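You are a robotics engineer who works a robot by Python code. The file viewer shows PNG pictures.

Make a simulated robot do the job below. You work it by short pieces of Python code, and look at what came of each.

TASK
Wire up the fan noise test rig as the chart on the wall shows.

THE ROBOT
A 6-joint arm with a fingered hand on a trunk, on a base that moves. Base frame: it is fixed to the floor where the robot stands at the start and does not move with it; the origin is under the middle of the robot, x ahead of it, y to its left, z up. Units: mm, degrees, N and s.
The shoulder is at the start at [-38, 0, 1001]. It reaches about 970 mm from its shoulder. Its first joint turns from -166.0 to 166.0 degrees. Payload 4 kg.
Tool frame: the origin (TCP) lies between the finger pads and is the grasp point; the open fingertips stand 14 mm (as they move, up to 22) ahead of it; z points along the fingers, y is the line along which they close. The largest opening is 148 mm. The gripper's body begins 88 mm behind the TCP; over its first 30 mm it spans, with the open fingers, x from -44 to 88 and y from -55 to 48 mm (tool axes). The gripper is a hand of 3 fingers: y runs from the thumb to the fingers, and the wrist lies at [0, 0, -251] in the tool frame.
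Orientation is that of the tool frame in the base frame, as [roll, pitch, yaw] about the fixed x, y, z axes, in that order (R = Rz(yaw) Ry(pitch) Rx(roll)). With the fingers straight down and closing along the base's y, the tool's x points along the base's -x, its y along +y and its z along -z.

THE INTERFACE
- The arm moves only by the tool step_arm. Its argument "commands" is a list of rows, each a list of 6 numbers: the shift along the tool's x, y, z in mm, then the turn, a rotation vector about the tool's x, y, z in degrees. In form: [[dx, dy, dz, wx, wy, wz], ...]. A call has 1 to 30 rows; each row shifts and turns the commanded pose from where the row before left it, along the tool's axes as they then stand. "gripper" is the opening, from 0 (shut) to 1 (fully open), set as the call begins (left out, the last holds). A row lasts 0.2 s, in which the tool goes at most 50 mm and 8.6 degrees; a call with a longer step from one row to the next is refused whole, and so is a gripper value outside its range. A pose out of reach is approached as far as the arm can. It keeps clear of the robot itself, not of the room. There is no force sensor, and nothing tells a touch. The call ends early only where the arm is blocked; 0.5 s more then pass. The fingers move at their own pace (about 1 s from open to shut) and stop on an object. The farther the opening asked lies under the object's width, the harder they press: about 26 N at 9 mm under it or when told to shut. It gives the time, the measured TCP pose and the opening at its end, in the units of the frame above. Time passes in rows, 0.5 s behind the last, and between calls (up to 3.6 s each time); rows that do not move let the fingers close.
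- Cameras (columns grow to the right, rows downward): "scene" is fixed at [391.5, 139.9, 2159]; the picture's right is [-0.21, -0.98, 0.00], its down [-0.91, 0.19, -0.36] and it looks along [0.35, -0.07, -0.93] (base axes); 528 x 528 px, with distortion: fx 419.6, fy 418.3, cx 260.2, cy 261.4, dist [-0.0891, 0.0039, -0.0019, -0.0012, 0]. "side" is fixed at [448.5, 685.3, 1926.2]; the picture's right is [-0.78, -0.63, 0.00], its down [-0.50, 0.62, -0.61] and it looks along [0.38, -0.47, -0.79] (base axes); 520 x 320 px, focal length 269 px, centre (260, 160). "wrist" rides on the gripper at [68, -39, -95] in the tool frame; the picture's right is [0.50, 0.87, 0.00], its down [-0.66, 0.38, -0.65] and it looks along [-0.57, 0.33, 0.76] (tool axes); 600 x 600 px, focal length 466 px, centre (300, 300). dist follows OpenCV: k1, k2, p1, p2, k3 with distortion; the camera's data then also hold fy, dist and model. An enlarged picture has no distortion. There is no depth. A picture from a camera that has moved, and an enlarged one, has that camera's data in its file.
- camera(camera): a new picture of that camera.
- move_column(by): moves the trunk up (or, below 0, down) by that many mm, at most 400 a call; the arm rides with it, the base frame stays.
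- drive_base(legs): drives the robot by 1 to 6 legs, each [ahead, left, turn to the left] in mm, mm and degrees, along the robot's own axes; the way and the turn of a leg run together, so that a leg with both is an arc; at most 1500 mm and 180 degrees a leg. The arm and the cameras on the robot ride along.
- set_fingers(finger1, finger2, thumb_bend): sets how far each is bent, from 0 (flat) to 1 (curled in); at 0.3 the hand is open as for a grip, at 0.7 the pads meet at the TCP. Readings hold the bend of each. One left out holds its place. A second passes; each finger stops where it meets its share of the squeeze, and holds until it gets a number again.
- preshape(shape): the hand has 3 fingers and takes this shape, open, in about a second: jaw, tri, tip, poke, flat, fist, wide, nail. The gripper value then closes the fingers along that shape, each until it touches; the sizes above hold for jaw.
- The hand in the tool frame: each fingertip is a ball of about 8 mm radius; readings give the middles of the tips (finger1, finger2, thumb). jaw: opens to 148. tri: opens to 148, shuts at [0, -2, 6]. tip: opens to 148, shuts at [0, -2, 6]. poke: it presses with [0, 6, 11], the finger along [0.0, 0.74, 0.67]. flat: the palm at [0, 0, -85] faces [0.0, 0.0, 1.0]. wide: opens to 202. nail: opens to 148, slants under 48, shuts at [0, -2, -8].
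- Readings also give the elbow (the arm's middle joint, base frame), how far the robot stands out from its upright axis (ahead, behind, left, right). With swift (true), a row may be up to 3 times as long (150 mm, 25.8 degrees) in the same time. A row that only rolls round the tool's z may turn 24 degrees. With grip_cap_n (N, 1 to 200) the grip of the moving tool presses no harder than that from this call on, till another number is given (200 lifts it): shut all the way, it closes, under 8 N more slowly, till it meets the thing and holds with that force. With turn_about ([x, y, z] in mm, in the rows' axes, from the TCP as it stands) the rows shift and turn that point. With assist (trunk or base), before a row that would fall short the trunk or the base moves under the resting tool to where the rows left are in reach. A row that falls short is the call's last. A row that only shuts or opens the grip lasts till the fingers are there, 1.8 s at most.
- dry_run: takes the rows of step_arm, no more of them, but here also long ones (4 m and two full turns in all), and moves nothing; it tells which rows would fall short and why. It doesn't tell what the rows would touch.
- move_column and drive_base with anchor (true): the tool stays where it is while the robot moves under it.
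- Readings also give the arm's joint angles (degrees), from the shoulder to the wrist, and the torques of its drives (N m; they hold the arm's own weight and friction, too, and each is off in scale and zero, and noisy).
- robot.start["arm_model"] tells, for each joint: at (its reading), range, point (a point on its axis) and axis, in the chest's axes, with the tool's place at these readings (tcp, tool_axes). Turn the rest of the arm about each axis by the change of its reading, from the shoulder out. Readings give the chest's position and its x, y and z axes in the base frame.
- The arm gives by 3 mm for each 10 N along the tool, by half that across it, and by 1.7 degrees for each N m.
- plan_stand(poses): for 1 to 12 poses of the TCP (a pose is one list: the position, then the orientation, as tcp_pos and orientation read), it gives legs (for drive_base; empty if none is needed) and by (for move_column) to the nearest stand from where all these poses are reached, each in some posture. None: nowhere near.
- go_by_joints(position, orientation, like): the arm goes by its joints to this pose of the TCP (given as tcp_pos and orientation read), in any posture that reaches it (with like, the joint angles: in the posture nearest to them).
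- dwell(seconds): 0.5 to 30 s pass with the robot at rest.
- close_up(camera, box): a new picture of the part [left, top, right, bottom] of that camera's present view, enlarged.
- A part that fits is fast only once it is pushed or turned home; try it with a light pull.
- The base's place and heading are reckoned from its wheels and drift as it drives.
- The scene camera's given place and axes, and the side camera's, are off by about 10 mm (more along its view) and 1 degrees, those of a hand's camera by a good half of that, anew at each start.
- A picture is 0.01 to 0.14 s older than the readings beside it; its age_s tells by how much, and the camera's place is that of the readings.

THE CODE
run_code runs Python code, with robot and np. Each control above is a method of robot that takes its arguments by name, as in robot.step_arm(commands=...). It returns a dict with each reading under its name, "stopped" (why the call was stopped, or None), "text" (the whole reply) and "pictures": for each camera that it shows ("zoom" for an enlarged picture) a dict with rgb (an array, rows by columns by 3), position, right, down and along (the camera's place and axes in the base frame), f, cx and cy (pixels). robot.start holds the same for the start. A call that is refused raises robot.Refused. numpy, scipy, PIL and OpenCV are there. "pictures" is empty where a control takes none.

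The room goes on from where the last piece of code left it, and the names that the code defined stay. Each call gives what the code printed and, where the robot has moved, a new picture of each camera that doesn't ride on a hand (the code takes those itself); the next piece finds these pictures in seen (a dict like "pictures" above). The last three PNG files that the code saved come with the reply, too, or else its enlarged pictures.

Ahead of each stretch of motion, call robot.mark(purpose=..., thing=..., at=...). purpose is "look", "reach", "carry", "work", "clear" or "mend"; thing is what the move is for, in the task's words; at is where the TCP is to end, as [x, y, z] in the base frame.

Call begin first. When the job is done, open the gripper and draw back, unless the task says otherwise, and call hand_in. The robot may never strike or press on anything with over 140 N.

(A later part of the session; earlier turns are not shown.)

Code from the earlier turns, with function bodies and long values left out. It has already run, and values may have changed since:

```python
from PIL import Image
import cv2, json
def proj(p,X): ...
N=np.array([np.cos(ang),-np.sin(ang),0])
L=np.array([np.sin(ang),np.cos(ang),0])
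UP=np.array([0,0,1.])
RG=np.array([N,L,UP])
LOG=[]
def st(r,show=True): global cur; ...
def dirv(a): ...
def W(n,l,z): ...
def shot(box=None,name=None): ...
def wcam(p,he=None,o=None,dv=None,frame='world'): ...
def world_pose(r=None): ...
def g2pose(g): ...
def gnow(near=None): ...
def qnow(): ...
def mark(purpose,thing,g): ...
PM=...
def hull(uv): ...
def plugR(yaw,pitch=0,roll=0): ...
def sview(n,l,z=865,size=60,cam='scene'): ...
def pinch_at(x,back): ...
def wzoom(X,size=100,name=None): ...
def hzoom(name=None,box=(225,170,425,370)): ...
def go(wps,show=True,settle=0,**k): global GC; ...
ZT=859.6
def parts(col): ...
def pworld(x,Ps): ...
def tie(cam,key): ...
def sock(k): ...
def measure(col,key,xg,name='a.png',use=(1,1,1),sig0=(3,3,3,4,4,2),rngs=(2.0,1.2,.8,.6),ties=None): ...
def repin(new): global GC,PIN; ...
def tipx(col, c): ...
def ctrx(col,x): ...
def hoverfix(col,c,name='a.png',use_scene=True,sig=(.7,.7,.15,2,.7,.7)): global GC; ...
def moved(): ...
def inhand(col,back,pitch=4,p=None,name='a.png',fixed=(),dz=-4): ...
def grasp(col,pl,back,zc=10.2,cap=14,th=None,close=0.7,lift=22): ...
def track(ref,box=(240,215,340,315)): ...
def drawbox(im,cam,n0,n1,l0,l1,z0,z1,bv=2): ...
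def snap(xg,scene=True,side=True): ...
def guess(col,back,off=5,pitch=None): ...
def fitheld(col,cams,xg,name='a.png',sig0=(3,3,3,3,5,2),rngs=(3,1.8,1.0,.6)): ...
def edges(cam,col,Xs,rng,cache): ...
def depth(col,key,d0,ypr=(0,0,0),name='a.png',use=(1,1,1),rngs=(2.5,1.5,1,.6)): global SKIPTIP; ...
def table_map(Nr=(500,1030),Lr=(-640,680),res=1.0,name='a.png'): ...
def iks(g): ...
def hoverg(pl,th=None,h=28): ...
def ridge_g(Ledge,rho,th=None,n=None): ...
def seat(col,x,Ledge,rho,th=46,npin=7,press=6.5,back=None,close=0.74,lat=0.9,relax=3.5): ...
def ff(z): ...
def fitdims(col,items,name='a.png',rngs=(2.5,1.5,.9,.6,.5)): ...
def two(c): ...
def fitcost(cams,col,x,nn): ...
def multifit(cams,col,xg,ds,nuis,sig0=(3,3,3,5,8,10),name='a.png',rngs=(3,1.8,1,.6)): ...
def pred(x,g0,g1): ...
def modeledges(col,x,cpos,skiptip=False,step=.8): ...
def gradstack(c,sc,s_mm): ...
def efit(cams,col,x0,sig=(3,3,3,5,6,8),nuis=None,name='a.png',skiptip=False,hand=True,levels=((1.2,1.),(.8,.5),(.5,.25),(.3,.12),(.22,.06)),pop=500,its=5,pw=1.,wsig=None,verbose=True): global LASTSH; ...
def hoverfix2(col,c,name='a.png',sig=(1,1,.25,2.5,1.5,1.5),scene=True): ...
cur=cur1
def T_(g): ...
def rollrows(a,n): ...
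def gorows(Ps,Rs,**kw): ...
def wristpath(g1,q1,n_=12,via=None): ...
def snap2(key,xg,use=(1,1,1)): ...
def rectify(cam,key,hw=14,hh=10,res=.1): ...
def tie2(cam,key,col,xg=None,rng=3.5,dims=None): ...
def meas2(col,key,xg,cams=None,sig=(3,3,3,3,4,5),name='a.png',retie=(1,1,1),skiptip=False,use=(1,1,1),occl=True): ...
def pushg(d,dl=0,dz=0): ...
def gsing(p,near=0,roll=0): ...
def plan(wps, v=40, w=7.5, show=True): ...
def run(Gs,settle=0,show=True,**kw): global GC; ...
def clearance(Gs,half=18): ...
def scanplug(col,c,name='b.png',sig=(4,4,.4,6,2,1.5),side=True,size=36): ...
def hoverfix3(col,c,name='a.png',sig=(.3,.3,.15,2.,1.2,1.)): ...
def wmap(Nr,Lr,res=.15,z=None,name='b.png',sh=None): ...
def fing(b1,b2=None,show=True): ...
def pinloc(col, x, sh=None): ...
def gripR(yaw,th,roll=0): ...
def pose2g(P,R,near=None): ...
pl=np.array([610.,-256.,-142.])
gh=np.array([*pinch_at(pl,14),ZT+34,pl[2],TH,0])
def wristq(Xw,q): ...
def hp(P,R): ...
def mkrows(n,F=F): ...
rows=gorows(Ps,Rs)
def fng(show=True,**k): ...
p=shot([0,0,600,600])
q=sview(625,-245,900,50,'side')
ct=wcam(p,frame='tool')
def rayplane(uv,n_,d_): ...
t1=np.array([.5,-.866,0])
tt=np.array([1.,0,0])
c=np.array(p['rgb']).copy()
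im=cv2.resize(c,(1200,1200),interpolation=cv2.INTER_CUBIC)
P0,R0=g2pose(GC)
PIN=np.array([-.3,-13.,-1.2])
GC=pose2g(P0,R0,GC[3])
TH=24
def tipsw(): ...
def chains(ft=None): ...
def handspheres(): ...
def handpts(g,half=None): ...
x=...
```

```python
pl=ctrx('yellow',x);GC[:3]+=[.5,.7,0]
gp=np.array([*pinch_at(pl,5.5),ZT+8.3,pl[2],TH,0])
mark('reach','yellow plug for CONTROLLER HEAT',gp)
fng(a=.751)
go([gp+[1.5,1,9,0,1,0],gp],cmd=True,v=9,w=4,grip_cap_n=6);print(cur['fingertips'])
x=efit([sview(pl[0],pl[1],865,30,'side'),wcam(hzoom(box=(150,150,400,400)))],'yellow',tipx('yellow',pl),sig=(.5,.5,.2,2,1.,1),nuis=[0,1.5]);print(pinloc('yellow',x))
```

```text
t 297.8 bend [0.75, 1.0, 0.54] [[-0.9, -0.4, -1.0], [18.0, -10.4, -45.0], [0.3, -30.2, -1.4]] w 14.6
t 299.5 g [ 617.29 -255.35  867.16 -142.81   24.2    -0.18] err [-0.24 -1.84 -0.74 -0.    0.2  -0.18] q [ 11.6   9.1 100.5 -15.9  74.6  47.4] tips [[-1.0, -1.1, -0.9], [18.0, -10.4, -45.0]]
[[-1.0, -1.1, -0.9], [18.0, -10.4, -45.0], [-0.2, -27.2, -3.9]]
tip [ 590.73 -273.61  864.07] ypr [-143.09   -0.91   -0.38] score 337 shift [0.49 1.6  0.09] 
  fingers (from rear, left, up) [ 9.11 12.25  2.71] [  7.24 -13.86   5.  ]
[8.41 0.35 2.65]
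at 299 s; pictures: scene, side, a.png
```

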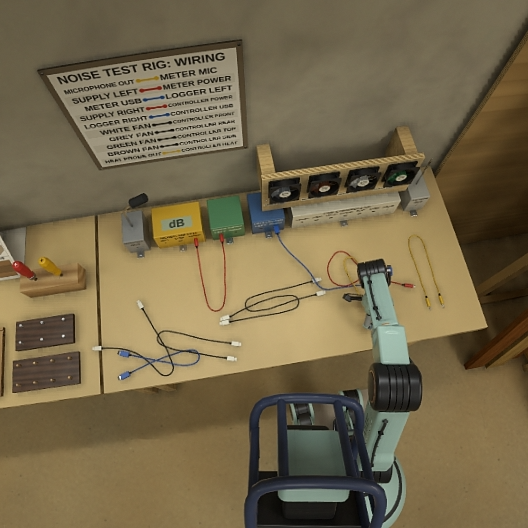

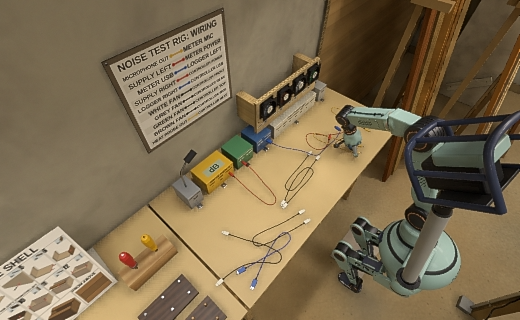

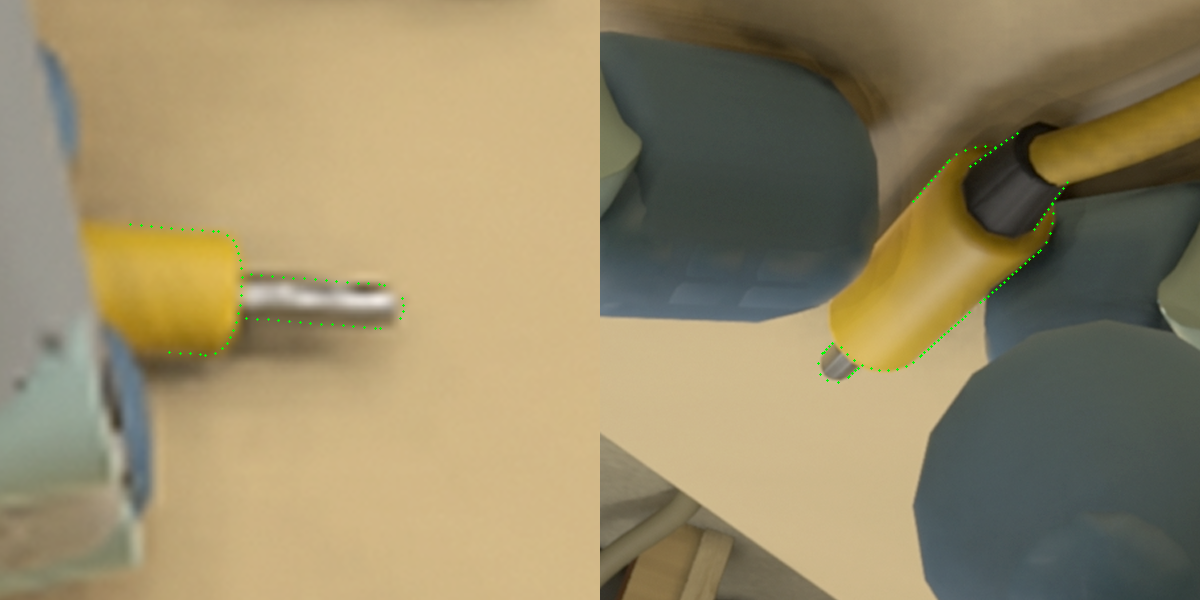

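```python
fng(a=.775,t=.59)
cams0=[wcam(hzoom(box=(150,150,400,400)))];tw0=tipsw()
g0=GC.copy()
mark('carry','yellow plug for CONTROLLER HEAT',g0+[2,-2,12,0,0,0])
go([g0+[0,0,4,0,0,0],g0+[2,-2,12,1.5,0,0]],cmd=True,v=5,grip_cap_n=4);print(cur['bend'],cur['fingertips'])
xg=pred(x,g0,GC)
x=efit([sview(*xg[:3],30,'side'),wcam(hzoom(box=(150,150,400,400)))],'yellow',xg,sig=(3,3,3,5,8,2));Image.fromarray(cams0[0]['rgb']).save('b.png')
```

```text
t 300.7 bend [0.76, 1.0, 0.6] [[-2.6, 2.3, -2.6], [18.0, -10.4, -45.0], [-0.2, -17.3, -4.2]] w 5.0
t 301.7 g [ 618.73 -257.04  879.96 -141.51   24.     -0.18] err [-0.79 -1.54  0.06 -0.2   0.   -0.18] q [ 11.6   8.3  99.5 -16.2  75.7  45.7] tips [[-2.8, -1.0, -4.3], [18.0, -10.4, -45.0]]
[0.77, 1.0, 0.59] [[-2.8, -1.0, -4.3], [18.0, -10.4, -45.0], [0.0, -17.9, -3.9]]
tip [ 590.31 -272.37  860.59] ypr [-152.29   -8.51   -0.68] score 246 shift [-0.47  1.44 -0.76] 
  fingers (from rear, left, up) [ 5.27  9.94 17.29] [ 6.28 -7.1  15.78]
at 302 s; pictures: scene, side, a.png, b.png
```

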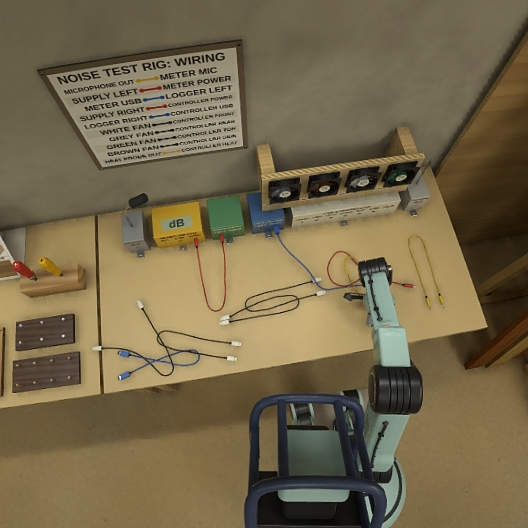

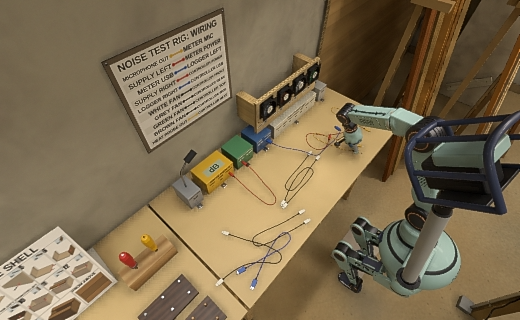

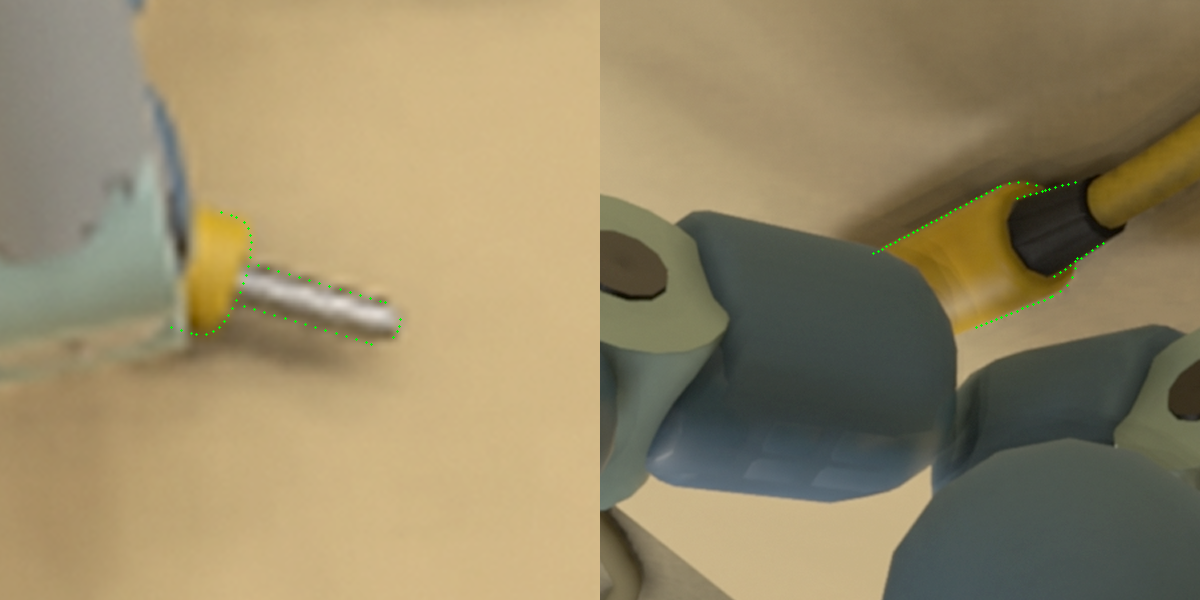

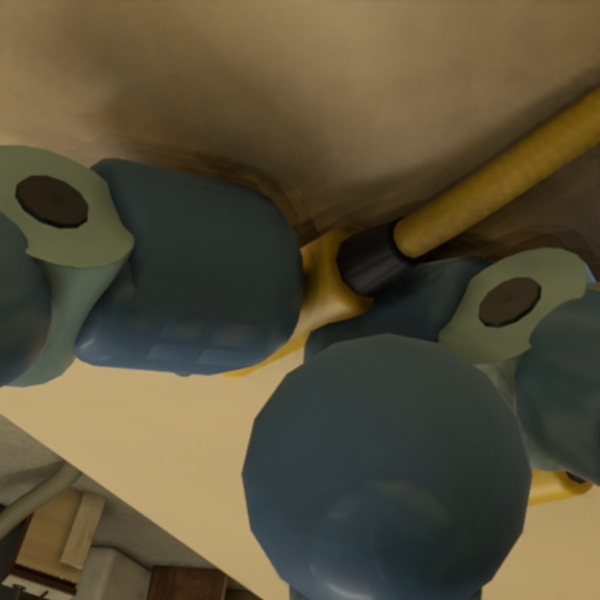

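```python
HB=(150,150,400,400)
mark('mend','yellow plug for CONTROLLER HEAT',g0)
fng(a=.745,t=.53)
pl=np.array([615.,-260,-152.])
x=efit([sview(pl[0],pl[1],865,30,'side'),wcam(hzoom(box=HB))],'yellow',tipx('yellow',pl),sig=(2,2,.15,3,.7,1),nuis=[0,1.2]);print(pinloc('yellow',x),ctrx('yellow',x),x[2]-ZT,gnow(GC[3])[:3]+LASTSH-GC[:3])
```

```text
t 303.5 bend [0.75, 1.0, 0.54] [[-0.2, 0.5, -2.2], [18.0, -10.4, -45.0], [-0.2, -26.2, -5.0]] w 10.7
tip [ 588.67 -269.04  864.1 ] ypr [-157.33   -0.83    0.17] score 305 shift [ 0.97  1.68 -0.56] 
  fingers (from rear, left, up) [ 3.83 12.3  15.54] [  9.97 -13.68  18.35]
[ 8.   -0.56 14.81] [ 614.5  -258.25 -157.33] 4.502318625140788 [ 0.08  0.04 -0.5 ]
at 304 s; pictures: scene, side, a.png
```

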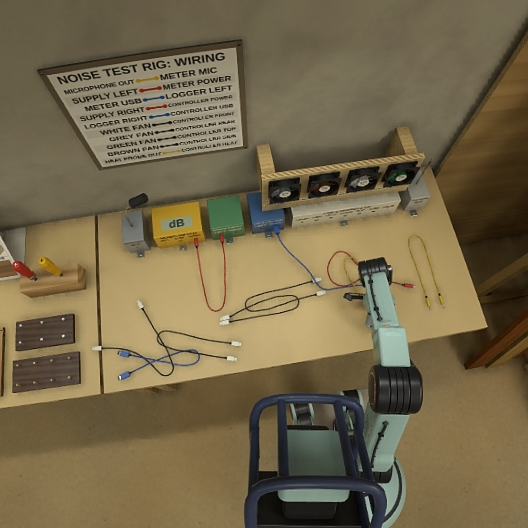

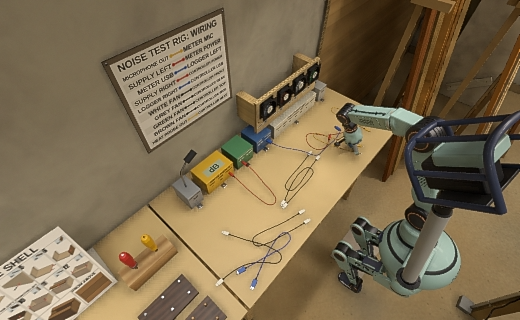

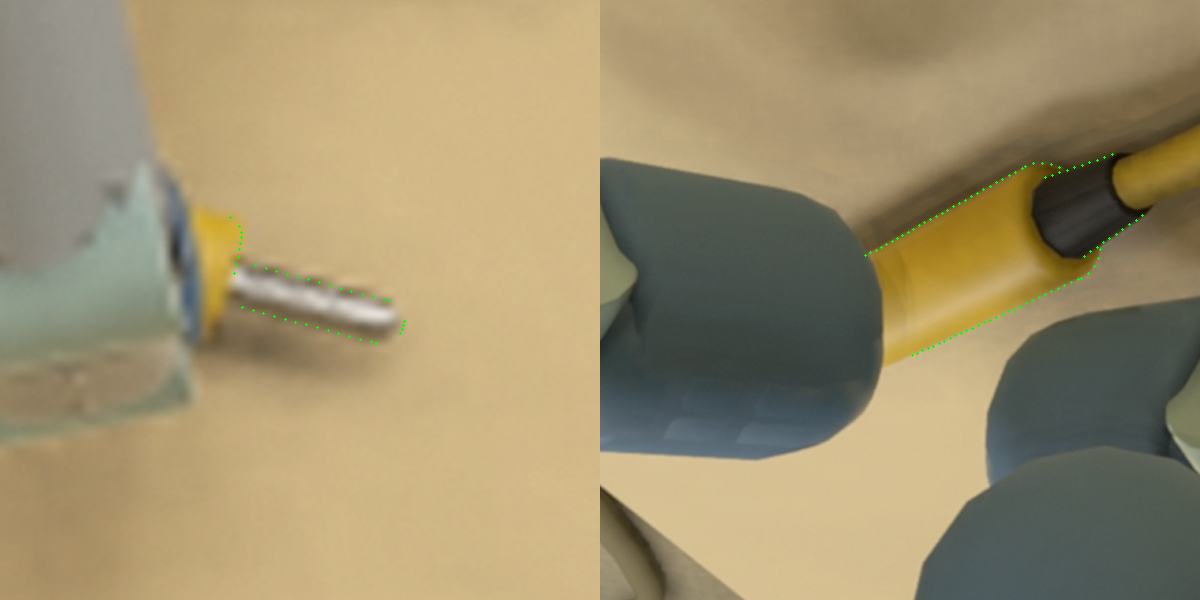

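```python
def repin2(p):
    global PIN,GC
    P,R=g2pose(GC);PIN=np.array(p,float);GC=pose2g(P,R,GC[3])
repin2([-.2,-12.4,-3.6]);pl=ctrx('yellow',x);GC[2]-=.5
gp=np.array([*pinch_at(pl,5),ZT+8.6,pl[2]+1.5,TH,3.5])
go([gp+[0,0,8,1,0,0],gp],cmd=True,v=5,w=6,grip_cap_n=1.5);print(cur['fingertips'],cur['width'])
c0=wcam(hzoom(box=HB));Image.fromarray(c0['rgb']).save('b.png')
fng(t=.565)
x=efit([sview(pl[0],pl[1],865,30,'side'),wcam(hzoom(box=HB))],'yellow',tipx('yellow',pl),sig=(1,1,.15,3,.7,1),nuis=[0,1.2]);print(pinloc('yellow',x))
```

```text
t 308.0 g [ 618.06 -258.    869.17 -155.6    24.15    3.65] err [-1.06 -1.68  0.97  0.23  0.15  0.15] q [ 12.9   9.9  99.3 -14.7  75.9  58.9] tips [[-0.8, 0.0, -1.3], [18.0, -10.4, -45.0]]
[[-0.8, 0.0, -1.3], [18.0, -10.4, -45.0], [0.5, -27.7, -4.3]] 12.8
t 309.0 bend [0.75, 1.0, 0.56] [[-2.0, -0.3, -1.7], [18.0, -10.4, -45.0], [0.2, -22.7, -4.5]] w 8.5
tip [ 588.62 -268.92  864.7 ] ypr [-158.35    0.25    0.05] score 178 shift [-0.23 -1.37  1.28] 
  fingers (from rear, left, up) [13.31 15.16  6.34] [11.24 -7.43  6.59]
[11.48  2.92  6.58]
at 309 s; pictures: scene, side, b.png, a.png
```

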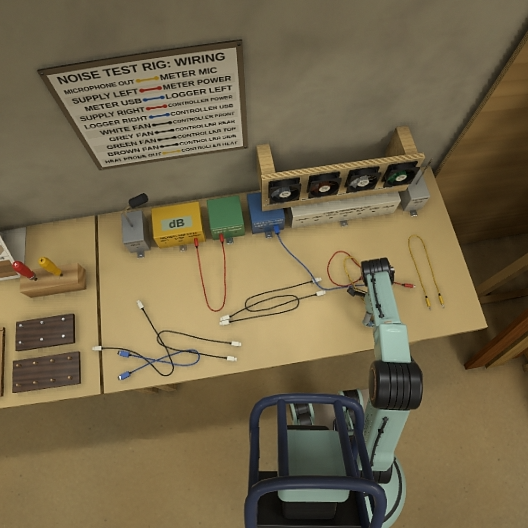

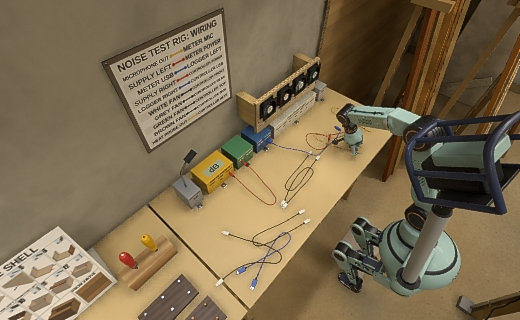

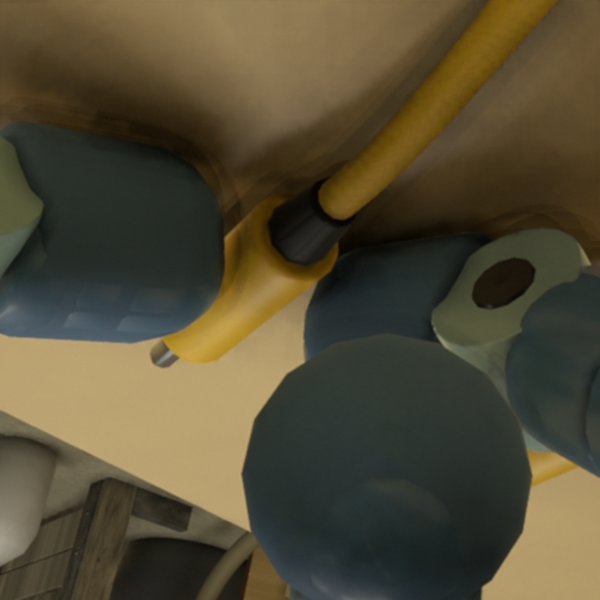

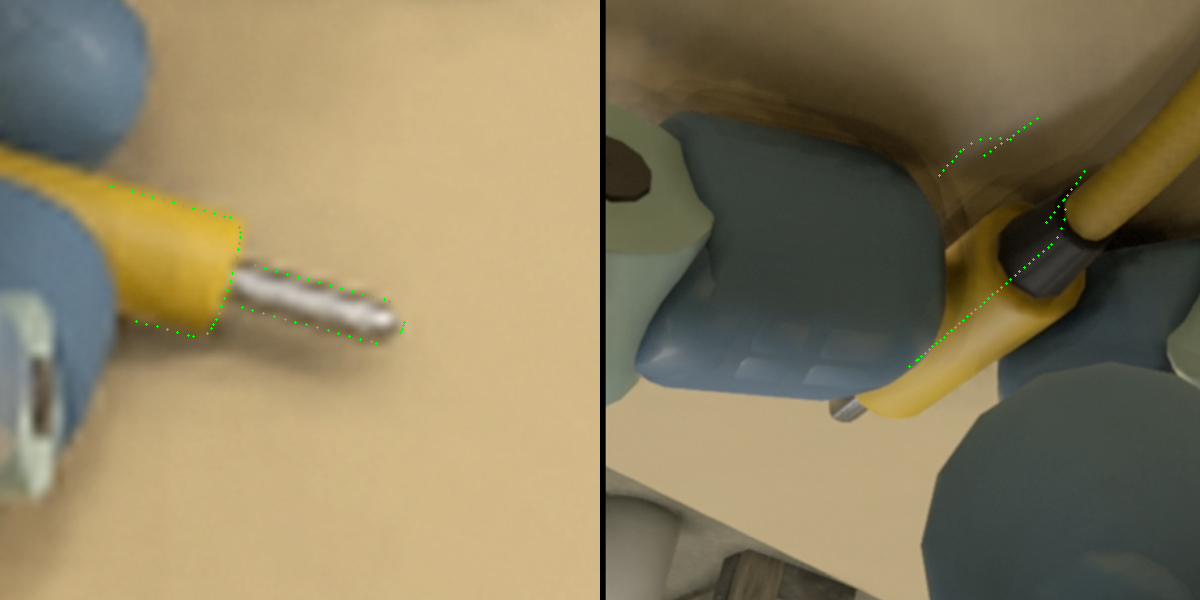

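```python
SH0=np.array([.9,1.7,-.5])
def wc(box=None,X=None,size=200):
    c=wcam(hzoom(box=box or HB) if X is None else wzoom(X,size));c['position']=c['position']+SH0@RG;return c
def ef(cams,col,xg,sig,nu=.8,upd=False,**k):
    global LASTSH,SH0
    x=efit(cams,col,xg,sig=sig,nuis=[nu if 'P' in c else 0 for c in cams],verbose=False,**k);LASTSH=LASTSH+SH0
    if upd: SH0=LASTSH.copy()
    loc=(tipsw()+LASTSH-x[:3])@(RG@plugR(*x[3:]))+[PM[col]['b'][0]+PM[col]['t'][0],0,0]
    print('tip',x[:3],'ypr',x[3:],'shift',LASTSH,'\n  f1',loc[0],'th',loc[1],'pin',pinloc(col,x));return x
x=ef([sview(pl[0],pl[1],865,30,'side'),wc()],'yellow',tipx('yellow',pl),(.7,.7,.15,2,.7,1),levels=((.8,1.),(.5,.5),(.3,.25),(.22,.1)))
```

```text
tip [ 588.51 -268.95  864.21] ypr [-160.     -0.78   -0.27] shift [ 1.27  2.33 -1.32] 
  f1 [10.02 11.35  3.73] th [  8.6  -11.28   3.82] pin [ 8.54 -0.94  3.87]
at 309 s; pictures: a.png
```

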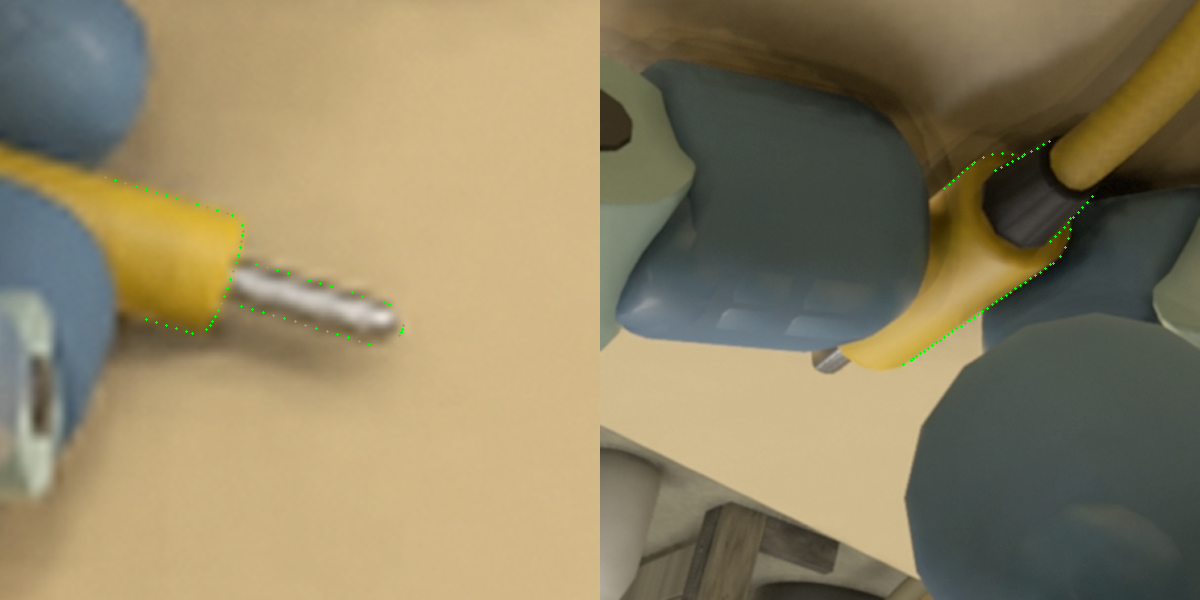

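```python
def omap(cams,Nr,Lr,res=.15,z=None,name='b.png'):
    z=ZT+2.2 if z is None else z;ims=[]
    nn=np.arange(Nr[1],Nr[0],-res);ll=np.arange(Lr[1],Lr[0],-res);X=nn[:,None,None]*N+ll[None,:,None]*L+z*UP
    for c in cams:
        uv=proj(c,X.reshape(-1,3)).reshape(len(nn),len(ll),2).astype(np.float32)-.5
        im=cv2.remap(c['rgb'],uv[...,0],uv[...,1],cv2.INTER_CUBIC)
        for a in range(int(np.ceil(Nr[0]/10))*10,int(Nr[1]),10):
            for b in range(int(np.ceil(Lr[0]/10))*10,int(Lr[1]),10): cv2.circle(im,(int((Lr[1]-b)/res),int((Nr[1]-a)/res)),1,(255,255,255),-1)
            cv2.putText(im,str(a),(0,int((Nr[1]-a)/res)),0,.4,(255,255,255))
        for b in range(int(np.ceil(Lr[0]/10))*10,int(Lr[1]),10): cv2.putText(im,str(b),(int((Lr[1]-b)/res)-14,im.shape[0]-4),0,.4,(255,255,255))
        ims.append(im)
    Image.fromarray(np.hstack(ims)).save(name)
omap([sview(670,-280,862,44,'side'),sview(670,-280,862,60)],(590,740),(-335,-215))
```

```text
at 309 s; pictures: b.png
```

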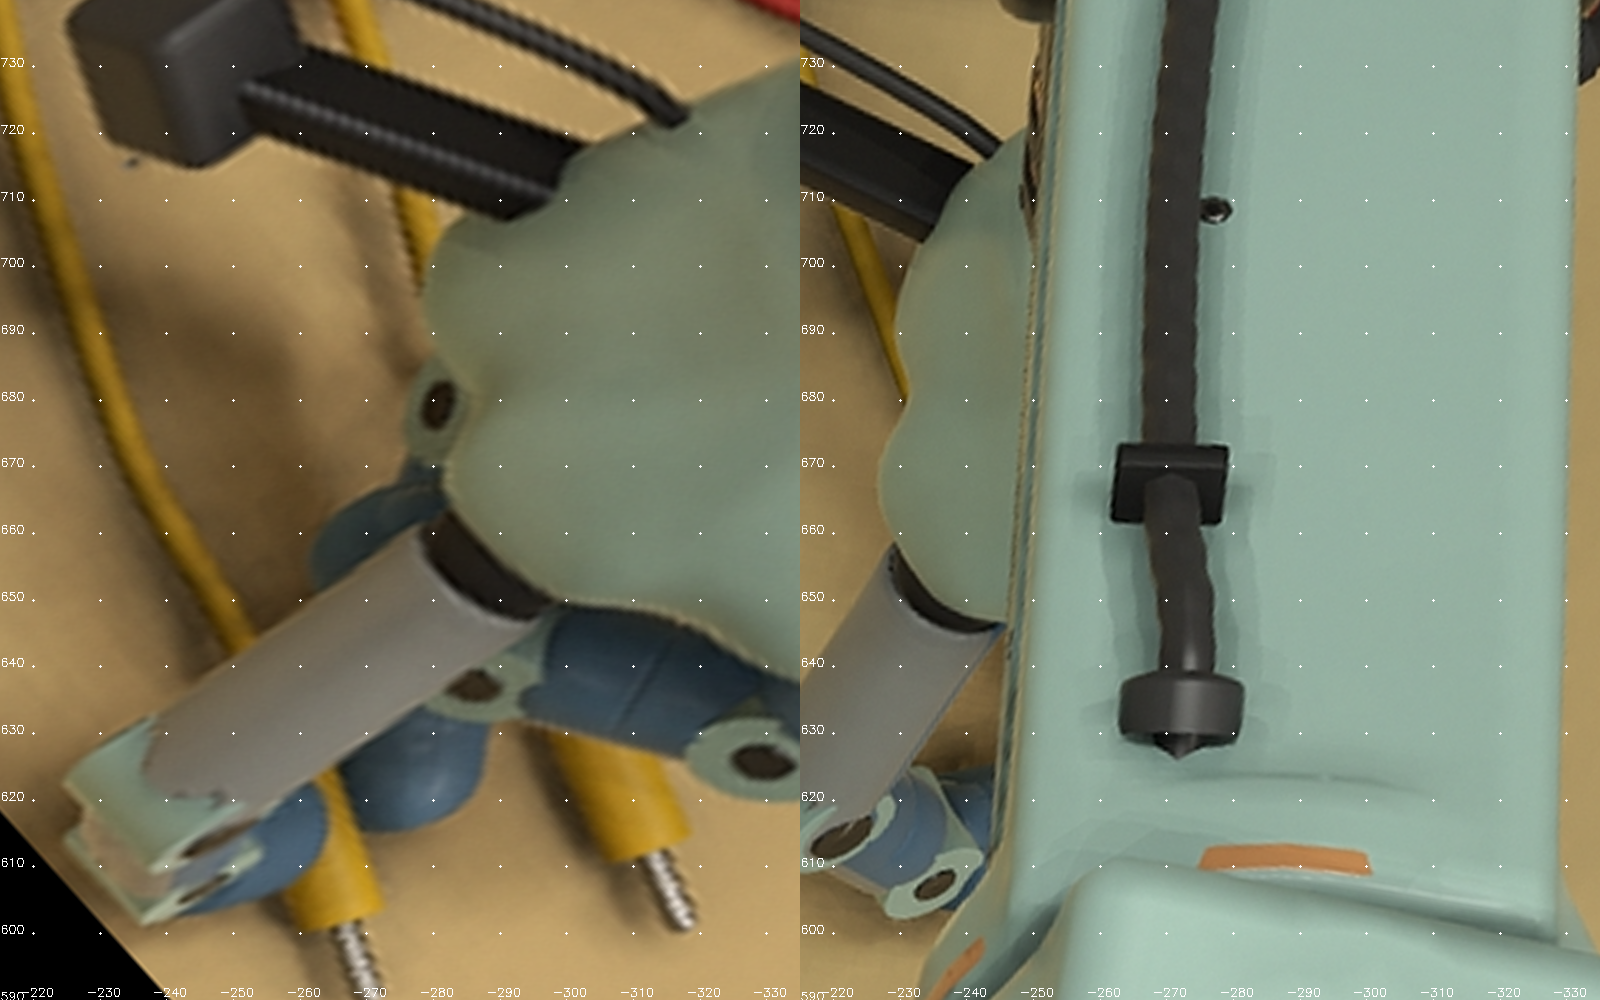

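```python
g0=GC.copy();x0=x.copy()
gped=np.array([675,-287.5,ZT+8.4,-143,TH,3.5])
mark('carry','yellow plug for CONTROLLER HEAT',gped)
Gs=np.array([g0+[0,0,3,0,0,0],g0+[1,-1,9,1,0,0],g0+[9,-6,15,3,0,0],(g0+gped)/2+[0,0,16,0,0,0],gped+[-8,4,15,-2,0,0],gped+[-1,0,9,0,0,0],gped+[0,0,4,0,0,0],gped+[0,0,1,0,0,0],gped])
run(Gs);print(cur['fingertips'],cur['width'])
xg=pred(x0,g0,GC);xg[2]=ZT+9.2
cs=[sview(*xg[:3],30,'side'),wc()]
x=ef(cs,'yellow',xg,(3,3,2,5,6,1))
```

```text
t 311.1 g [ 674.1  -289.21  868.93 -142.83   23.94    3.38] err [-0.9  -1.71  0.93  0.17 -0.06 -0.12] q [ 13.2  16.2  89.2 -18.   75.7  46.6] tips [[-2.0, -0.3, -1.7], [18.0, -10.4, -45.0]]
[[-2.0, -0.3, -1.7], [18.0, -10.4, -45.0], [0.2, -22.7, -4.5]] 7.9
tip [ 652.22 -298.87  860.5 ] ypr [-153.4    -2.77   -0.29] shift [0.31 1.76 0.02] 
  f1 [16.83 12.07  7.01] th [ 17.84 -10.59   7.29] pin [16.67 -0.31  7.23]
at 311 s; pictures: scene, side, a.png
```

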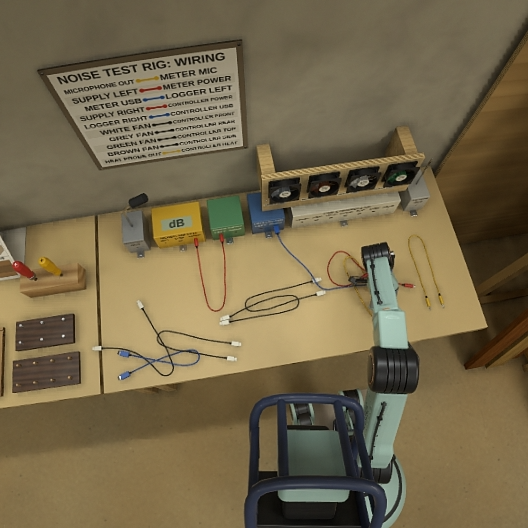

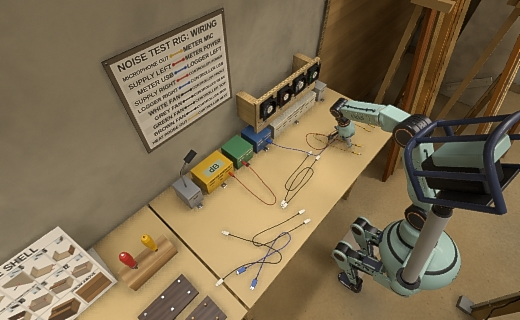

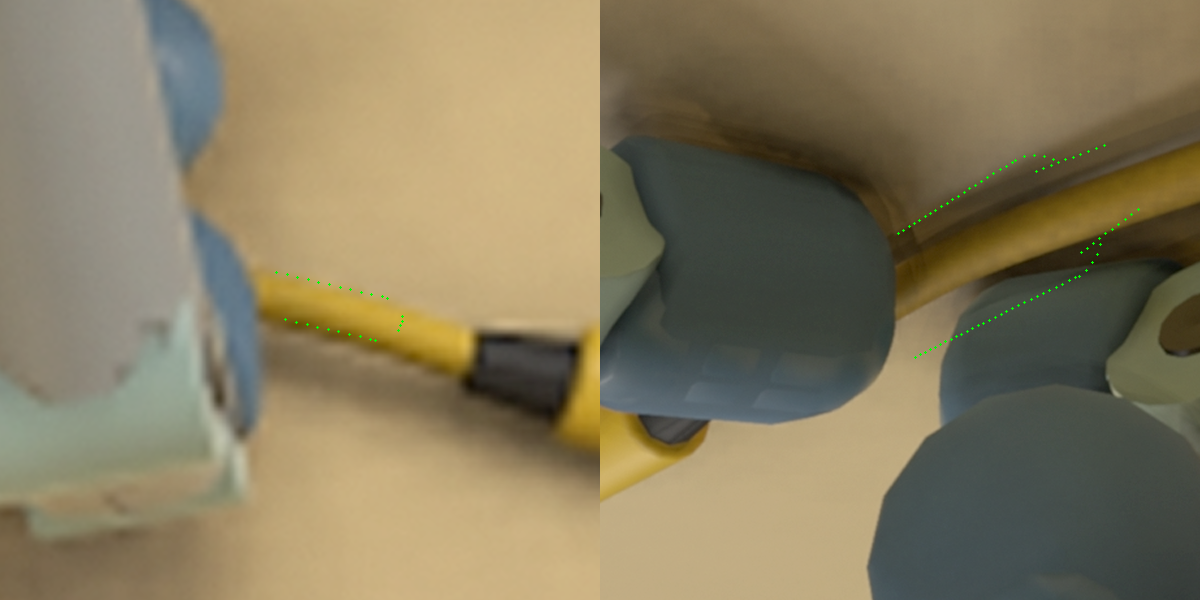

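```python
pl=np.array([615.,-259.5,-160.])
x=efit([sview(pl[0],pl[1],865,30,'side')],'yellow',tipx('yellow',pl),sig=(3,3,.1,5,.5,1),verbose=False);print(ctrx('yellow',x),x)
q=sview(640,-260,865,40,'side');Image.fromarray(q['rgb']).resize((1040,640),Image.BICUBIC).save('b.png')
for r in LOG[-12:]: print(r['time'],r['bend'],r['fingertips'][0],r['fingertips'][2],r['width'])
```

```text
[ 611.44 -250.75 -158.38] [ 585.41 -261.07  864.54 -158.38    0.      0.06]
291.7 [0.56, 0.56, 0.48] [29.1, 16.9, 6.7] [-0.3, -48.5, 6.1] 56.4
293.0 [0.63, 0.86, 0.48] [17.2, 11.0, 5.8] [-0.3, -48.5, 6.1] 46.5
296.0 [0.63, 1.0, 0.42] [18.3, 9.4, 5.7] [1.3, -37.1, 0.5] 36.9
296.9 [0.73, 1.0, 0.54] [2.6, 1.1, 1.9] [0.3, -30.2, -1.4] 16.8
297.8 [0.75, 1.0, 0.54] [-0.9, -0.4, -1.0] [0.3, -30.2, -1.4] 14.6
299.5 [0.75, 1.0, 0.53] [-1.0, -1.1, -0.9] [-0.2, -27.2, -3.9] 12.5
300.7 [0.76, 1.0, 0.6] [-2.6, 2.3, -2.6] [-0.2, -17.3, -4.2] 5.0
301.7 [0.77, 1.0, 0.59] [-2.8, -1.0, -4.3] [0.0, -17.9, -3.9] 2.6
303.5 [0.75, 1.0, 0.54] [-0.2, 0.5, -2.2] [-0.2, -26.2, -5.0] 10.7
308.0 [0.75, 1.0, 0.54] [-0.8, 0.0, -1.3] [0.5, -27.7, -4.3] 12.8
309.0 [0.75, 1.0, 0.56] [-2.0, -0.3, -1.7] [0.2, -22.7, -4.5] 8.5
311.1 [0.75, 1.0, 0.56] [-2.0, -0.3, -1.7] [0.2, -22.7, -4.5] 7.9
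at 312 s; pictures: a.png, b.png
```

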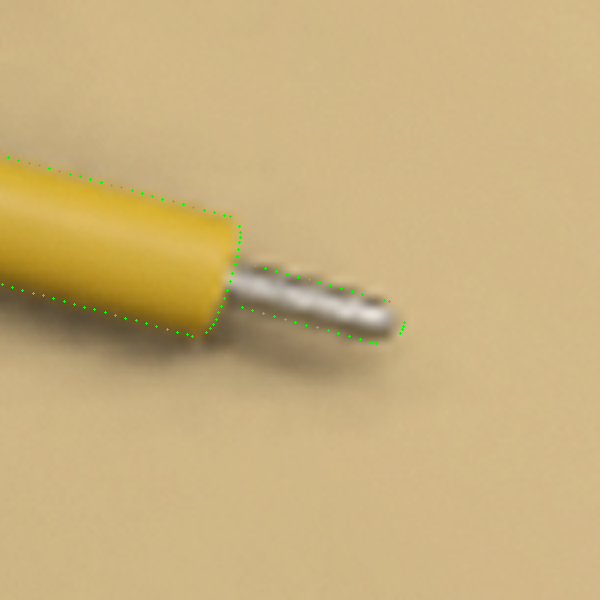

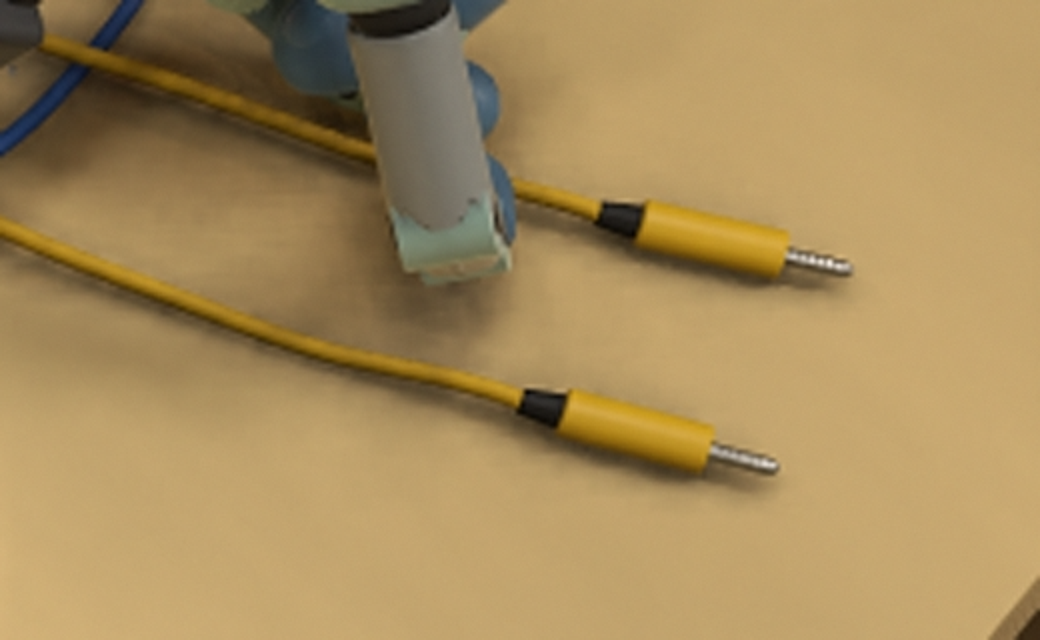

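```python
pl=ctrx('yellow',x)
gh=np.array([*pinch_at(pl,7),ZT+21,pl[2],TH,3.5])
mark('mend','yellow plug for CONTROLLER HEAT',gh)
go([GC+[-3,2,12,-1,0,0],(GC+gh)/2+[0,0,12,0,0,0],gh],cmd=True,v=22,grip_cap_n=2)
fng(t=.52)
x=ef([sview(pl[0],pl[1],865,30,'side'),wc()],'yellow',tipx('yellow',pl),(1,1,.15,2,.7,1));print(ctrx('yellow',x),gnow(GC[3])[:3]+LASTSH-GC[:3])
```

```text
t 313.2 g [ 616.87 -247.41  880.77 -158.3    24.05    3.65] err [-1.08  0.76  0.17  0.07  0.05  0.15] q [ 12.4   8.8  98.9 -13.7  78.   61.3] tips [[-0.3, -0.7, -0.6], [18.0, -10.4, -45.0]]
t 314.5 bend [0.75, 1.0, 0.52] [[-0.3, -0.7, -0.6], [18.0, -10.4, -45.0], [-0.1, -27.8, -5.3]] w 13.6
tip [ 585.48 -260.82  864.65] ypr [-158.35    0.14    0.43] shift [ 1.57  0.14 -0.2 ] 
  f1 [ 7.68 11.42 14.38] th [  5.66 -15.88  17.06] pin [ 6.4  -0.41 16.42]
[ 611.5  -250.49 -158.35] [0.46 1.   0.37]
at 314 s; pictures: scene, side, a.png
```

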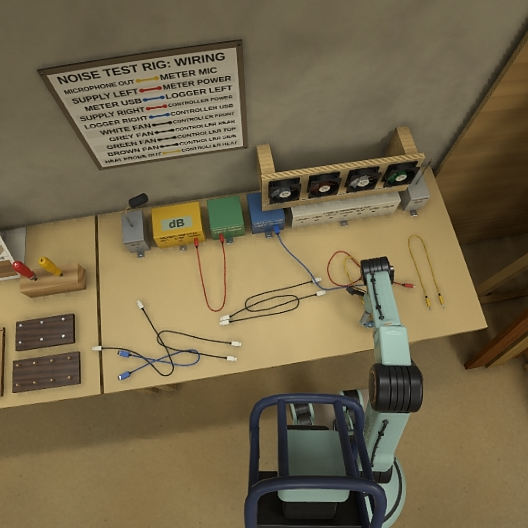

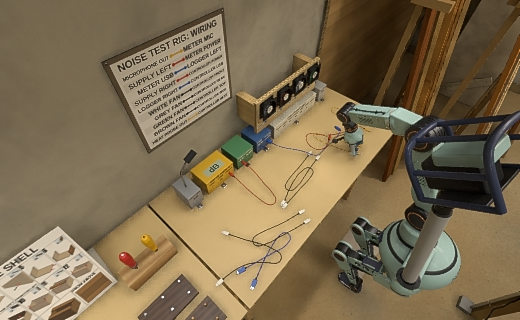

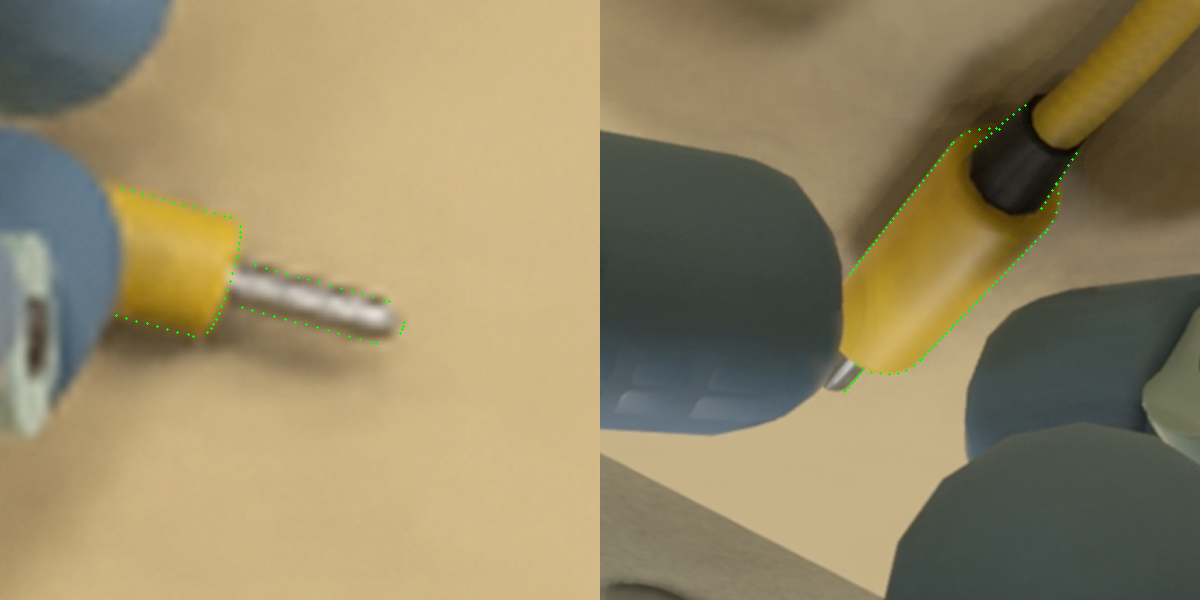

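```python
pl=ctrx('yellow',x);GC[:3]+=[.4,.7,.3];SH0=np.zeros(3)
def wc(box=None,X=None,size=200,cmd=True):
    p=hzoom(box=box or HB) if X is None else wzoom(X,size);c=wcam(p)
    if cmd:
        P,R=world_pose();P2,R2=g2pose(GC);Rd=R2@R.T;c['position']=P2+Rd@(c['position']-P)
        for k in ('right','down','along'): c[k]=Rd@c[k]
    c['position']=c['position']+SH0@RG;return c
def hloc(col,x,sh=None):
    P,R=g2pose(GC);pts=(np.vstack([np.array(cur['fingertips'])[[0,2]],PIN])@R.T+P)@RG.T+(LASTSH if sh is None else sh)
    return (pts-x[:3])@(RG@plugR(*x[3:]))+[PM[col]['b'][0]+PM[col]['t'][0],0,0]
def ef(cams,col,xg,sig,nu=.8,**k):
    global LASTSH
    x=efit(cams,col,xg,sig=sig,nuis=[nu if 'P' in c else 0 for c in cams],verbose=False,**k);LASTSH=LASTSH+SH0;loc=hloc(col,x)
    print('tip',x[:3],'ypr',x[3:],'shift',LASTSH,'\n  f1',loc[0],'th',loc[1],'pin',loc[2]);return x
gp=np.array([*pinch_at(pl,4.5),ZT+8.1,pl[2],TH,6])
go([gp+[0,0,4,0,0,0],gp],cmd=True,v=5,w=6);print(cur['fingertips'],cur['width'])
fng(t=.61);c0=wc()
g0=GC.copy();x0=tipx('yellow',pl)
run(np.array([g0+[0,0,dz,0,0,0] for dz in (-.8,-.8,0,1.5,4,7)]));print(cur['bend'],cur['fingertips'],cur['width'])
xg=pred(x0,g0,GC);cs=[sview(*xg[:3],30,'side'),wc()]
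Image.fromarray(np.hstack([c0['rgb'],cs[1]['rgb']])).save('b.png')
x=ef(cs,'yellow',xg,(2,2,2.5,5,6,1))
```

```text
t 315.6 g [ 615.25 -249.92  868.63 -158.21   24.02    5.67] err [-0.44 -1.09  0.93  0.14  0.02 -0.33] q [ 11.6   8.7 101.2 -15.5  75.2  63.8] tips [[-2.0, -0.1, -1.4], [18.0, -10.4, -45.0]]
[[-2.0, -0.1, -1.4], [18.0, -10.4, -45.0], [-0.1, -27.8, -5.3]] 14.1
t 316.5 bend [0.75, 1.0, 0.53] [[-2.0, -0.1, -1.4], [18.0, -10.4, -45.0], [0.0, -27.1, -4.2]] w 13.2
t 318.0 g [ 613.93 -251.29  874.71 -158.27   24.03    5.76] err [-1.75 -2.46  0.01  0.08  0.03 -0.24] q [ 11.7   8.3 100.7 -15.4  76.   63.6] tips [[-0.7, -0.2, 0.1], [18.0, -10.4, -45.0]]
[0.75, 1.0, 0.53] [[-0.7, -0.2, 0.1], [18.0, -10.4, -45.0], [-0.5, -28.2, -3.7]] 13.5
tip [ 585.46 -260.18  864.71] ypr [-158.08   -1.01   -0.24] shift [-0.16  0.21  0.12] 
  f1 [11.67 12.92  7.75] th [  9.8  -15.27   8.04] pin [9.62 0.46 9.54]
at 318 s; pictures: scene, side, b.png, a.png
```

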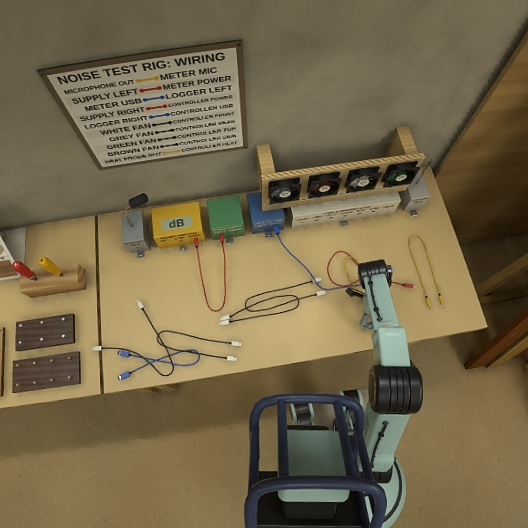

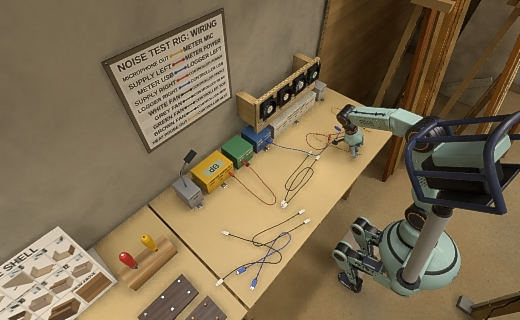

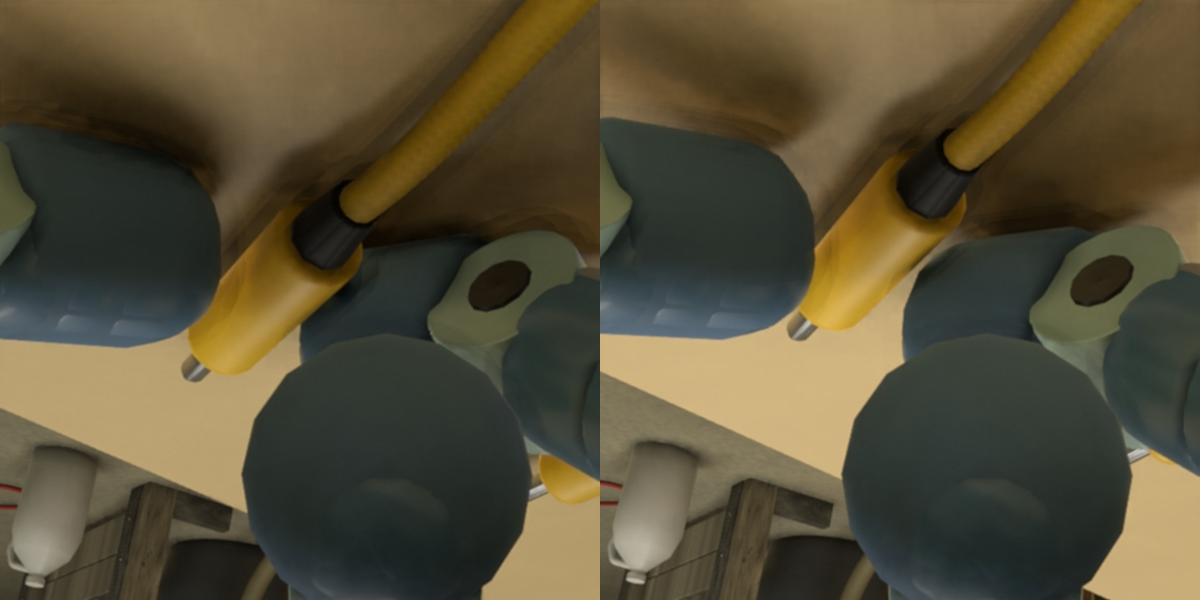

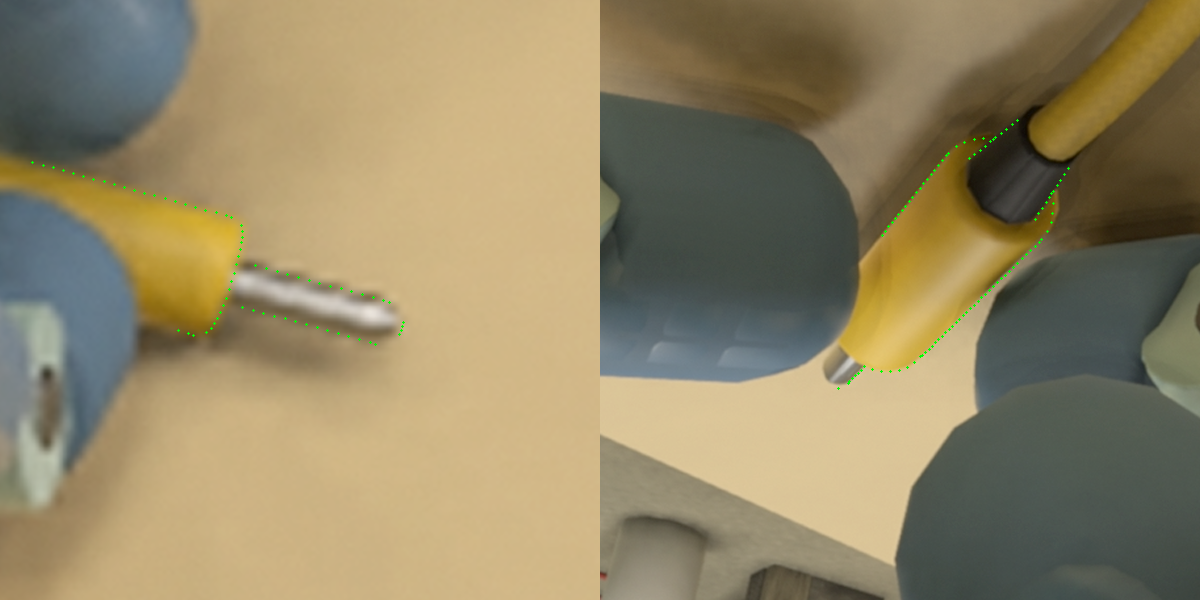

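```python
def colmask(im,col):
    h=cv2.cvtColor(im,cv2.COLOR_RGB2HSV).astype(int);H,S_,V=h[...,0],h[...,1],h[...,2]
    return {'yellow':(H>15)&(H<32)&(S_>165)&(V>70),'red':((H<8)|(H>170))&(S_>140),'blue':(H>100)&(H<120)&(S_>165)&(V>60),'white':(S_<70)&(V>105)}[col]
def same(c0,c1,col,x):
    H=hull(proj(c0,pworld(x,parts(col))[0]));m=np.zeros(c0['rgb'].shape[:2],np.uint8);cv2.fillConvexPoly(m,H.round().astype(np.int32),1);m=cv2.dilate(m,np.ones((41,41)))>0
    a,b=colmask(c0['rgb'],col)&m,colmask(c1['rgb'],col)&m;return (a&b).sum()/max(1,a.sum())
print('test (not held):',same(c0,cs[1],'yellow',x0))
pl=ctrx('yellow',x);x0=tipx('yellow',pl)
gp=np.array([*pinch_at(pl,4.5),ZT+8.9,pl[2],TH,4])
go([gp],cmd=True,v=4,w=6,grip_cap_n=2.2)
fng(t=.61);c0=wc();ims=[c0['rgb']];g0=GC.copy();held=0
if cur['fingertips'][2][1]>-24.5:
    run(np.array([g0+[0,0,dz,0,0,0] for dz in (2,5,9)]),show=False);c1=wc();ims.append(c1['rgb']);held=same(c0,c1,'yellow',x0);print('held',held,cur['bend'],cur['fingertips'],cur['width'])
    if held>.7:
        gped=np.array([675,-287.5,ZT+8.2,-143,TH,4])
        run(np.array([g0+[9,-6,15,3,0,0],(g0+gped)/2+[0,0,16,0,0,0],gped+[-8,4,15,-2,0,0],gped+[-1,0,9,0,0,0],gped+[0,0,4,0,0,0],gped+[0,0,1,0,0,0],gped]));print(cur['fingertips'],cur['width'])
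xg=pred(x0,g0,GC) if held>.7 else x0;cs=[sview(*xg[:3],30,'side'),wc()];ims.append(cs[1]['rgb'])
Image.fromarray(np.hstack(ims)).save('b.png')
x=ef(cs,'yellow',xg,(2,2,3,5,6,1))
```

```text
test (not held): 0.4102944082197194
t 318.6 g [ 616.03 -250.64  870.77 -158.3    24.07    4.11] err [ 0.42 -2.59  2.27 -0.22  0.07  0.11] q [ 12.2   9.3 100.2 -14.3  76.2  62.1] tips [[-1.8, 0.1, -1.1], [18.0, -10.4, -45.0]]
t 319.4 bend [0.75, 1.0, 0.54] [[-1.8, 0.1, -1.1], [18.0, -10.4, -45.0], [0.1, -25.7, -3.8]] w 11.7
tip [ 585.58 -260.67  864.06] ypr [-157.75   -1.37    0.12] shift [ 0.41 -0.44  0.55] 
  f1 [11.68 12.82  3.48] th [  8.7  -13.01   3.35] pin [9.11 0.26 4.2 ]
at 319 s; pictures: scene, side, b.png, a.png
```

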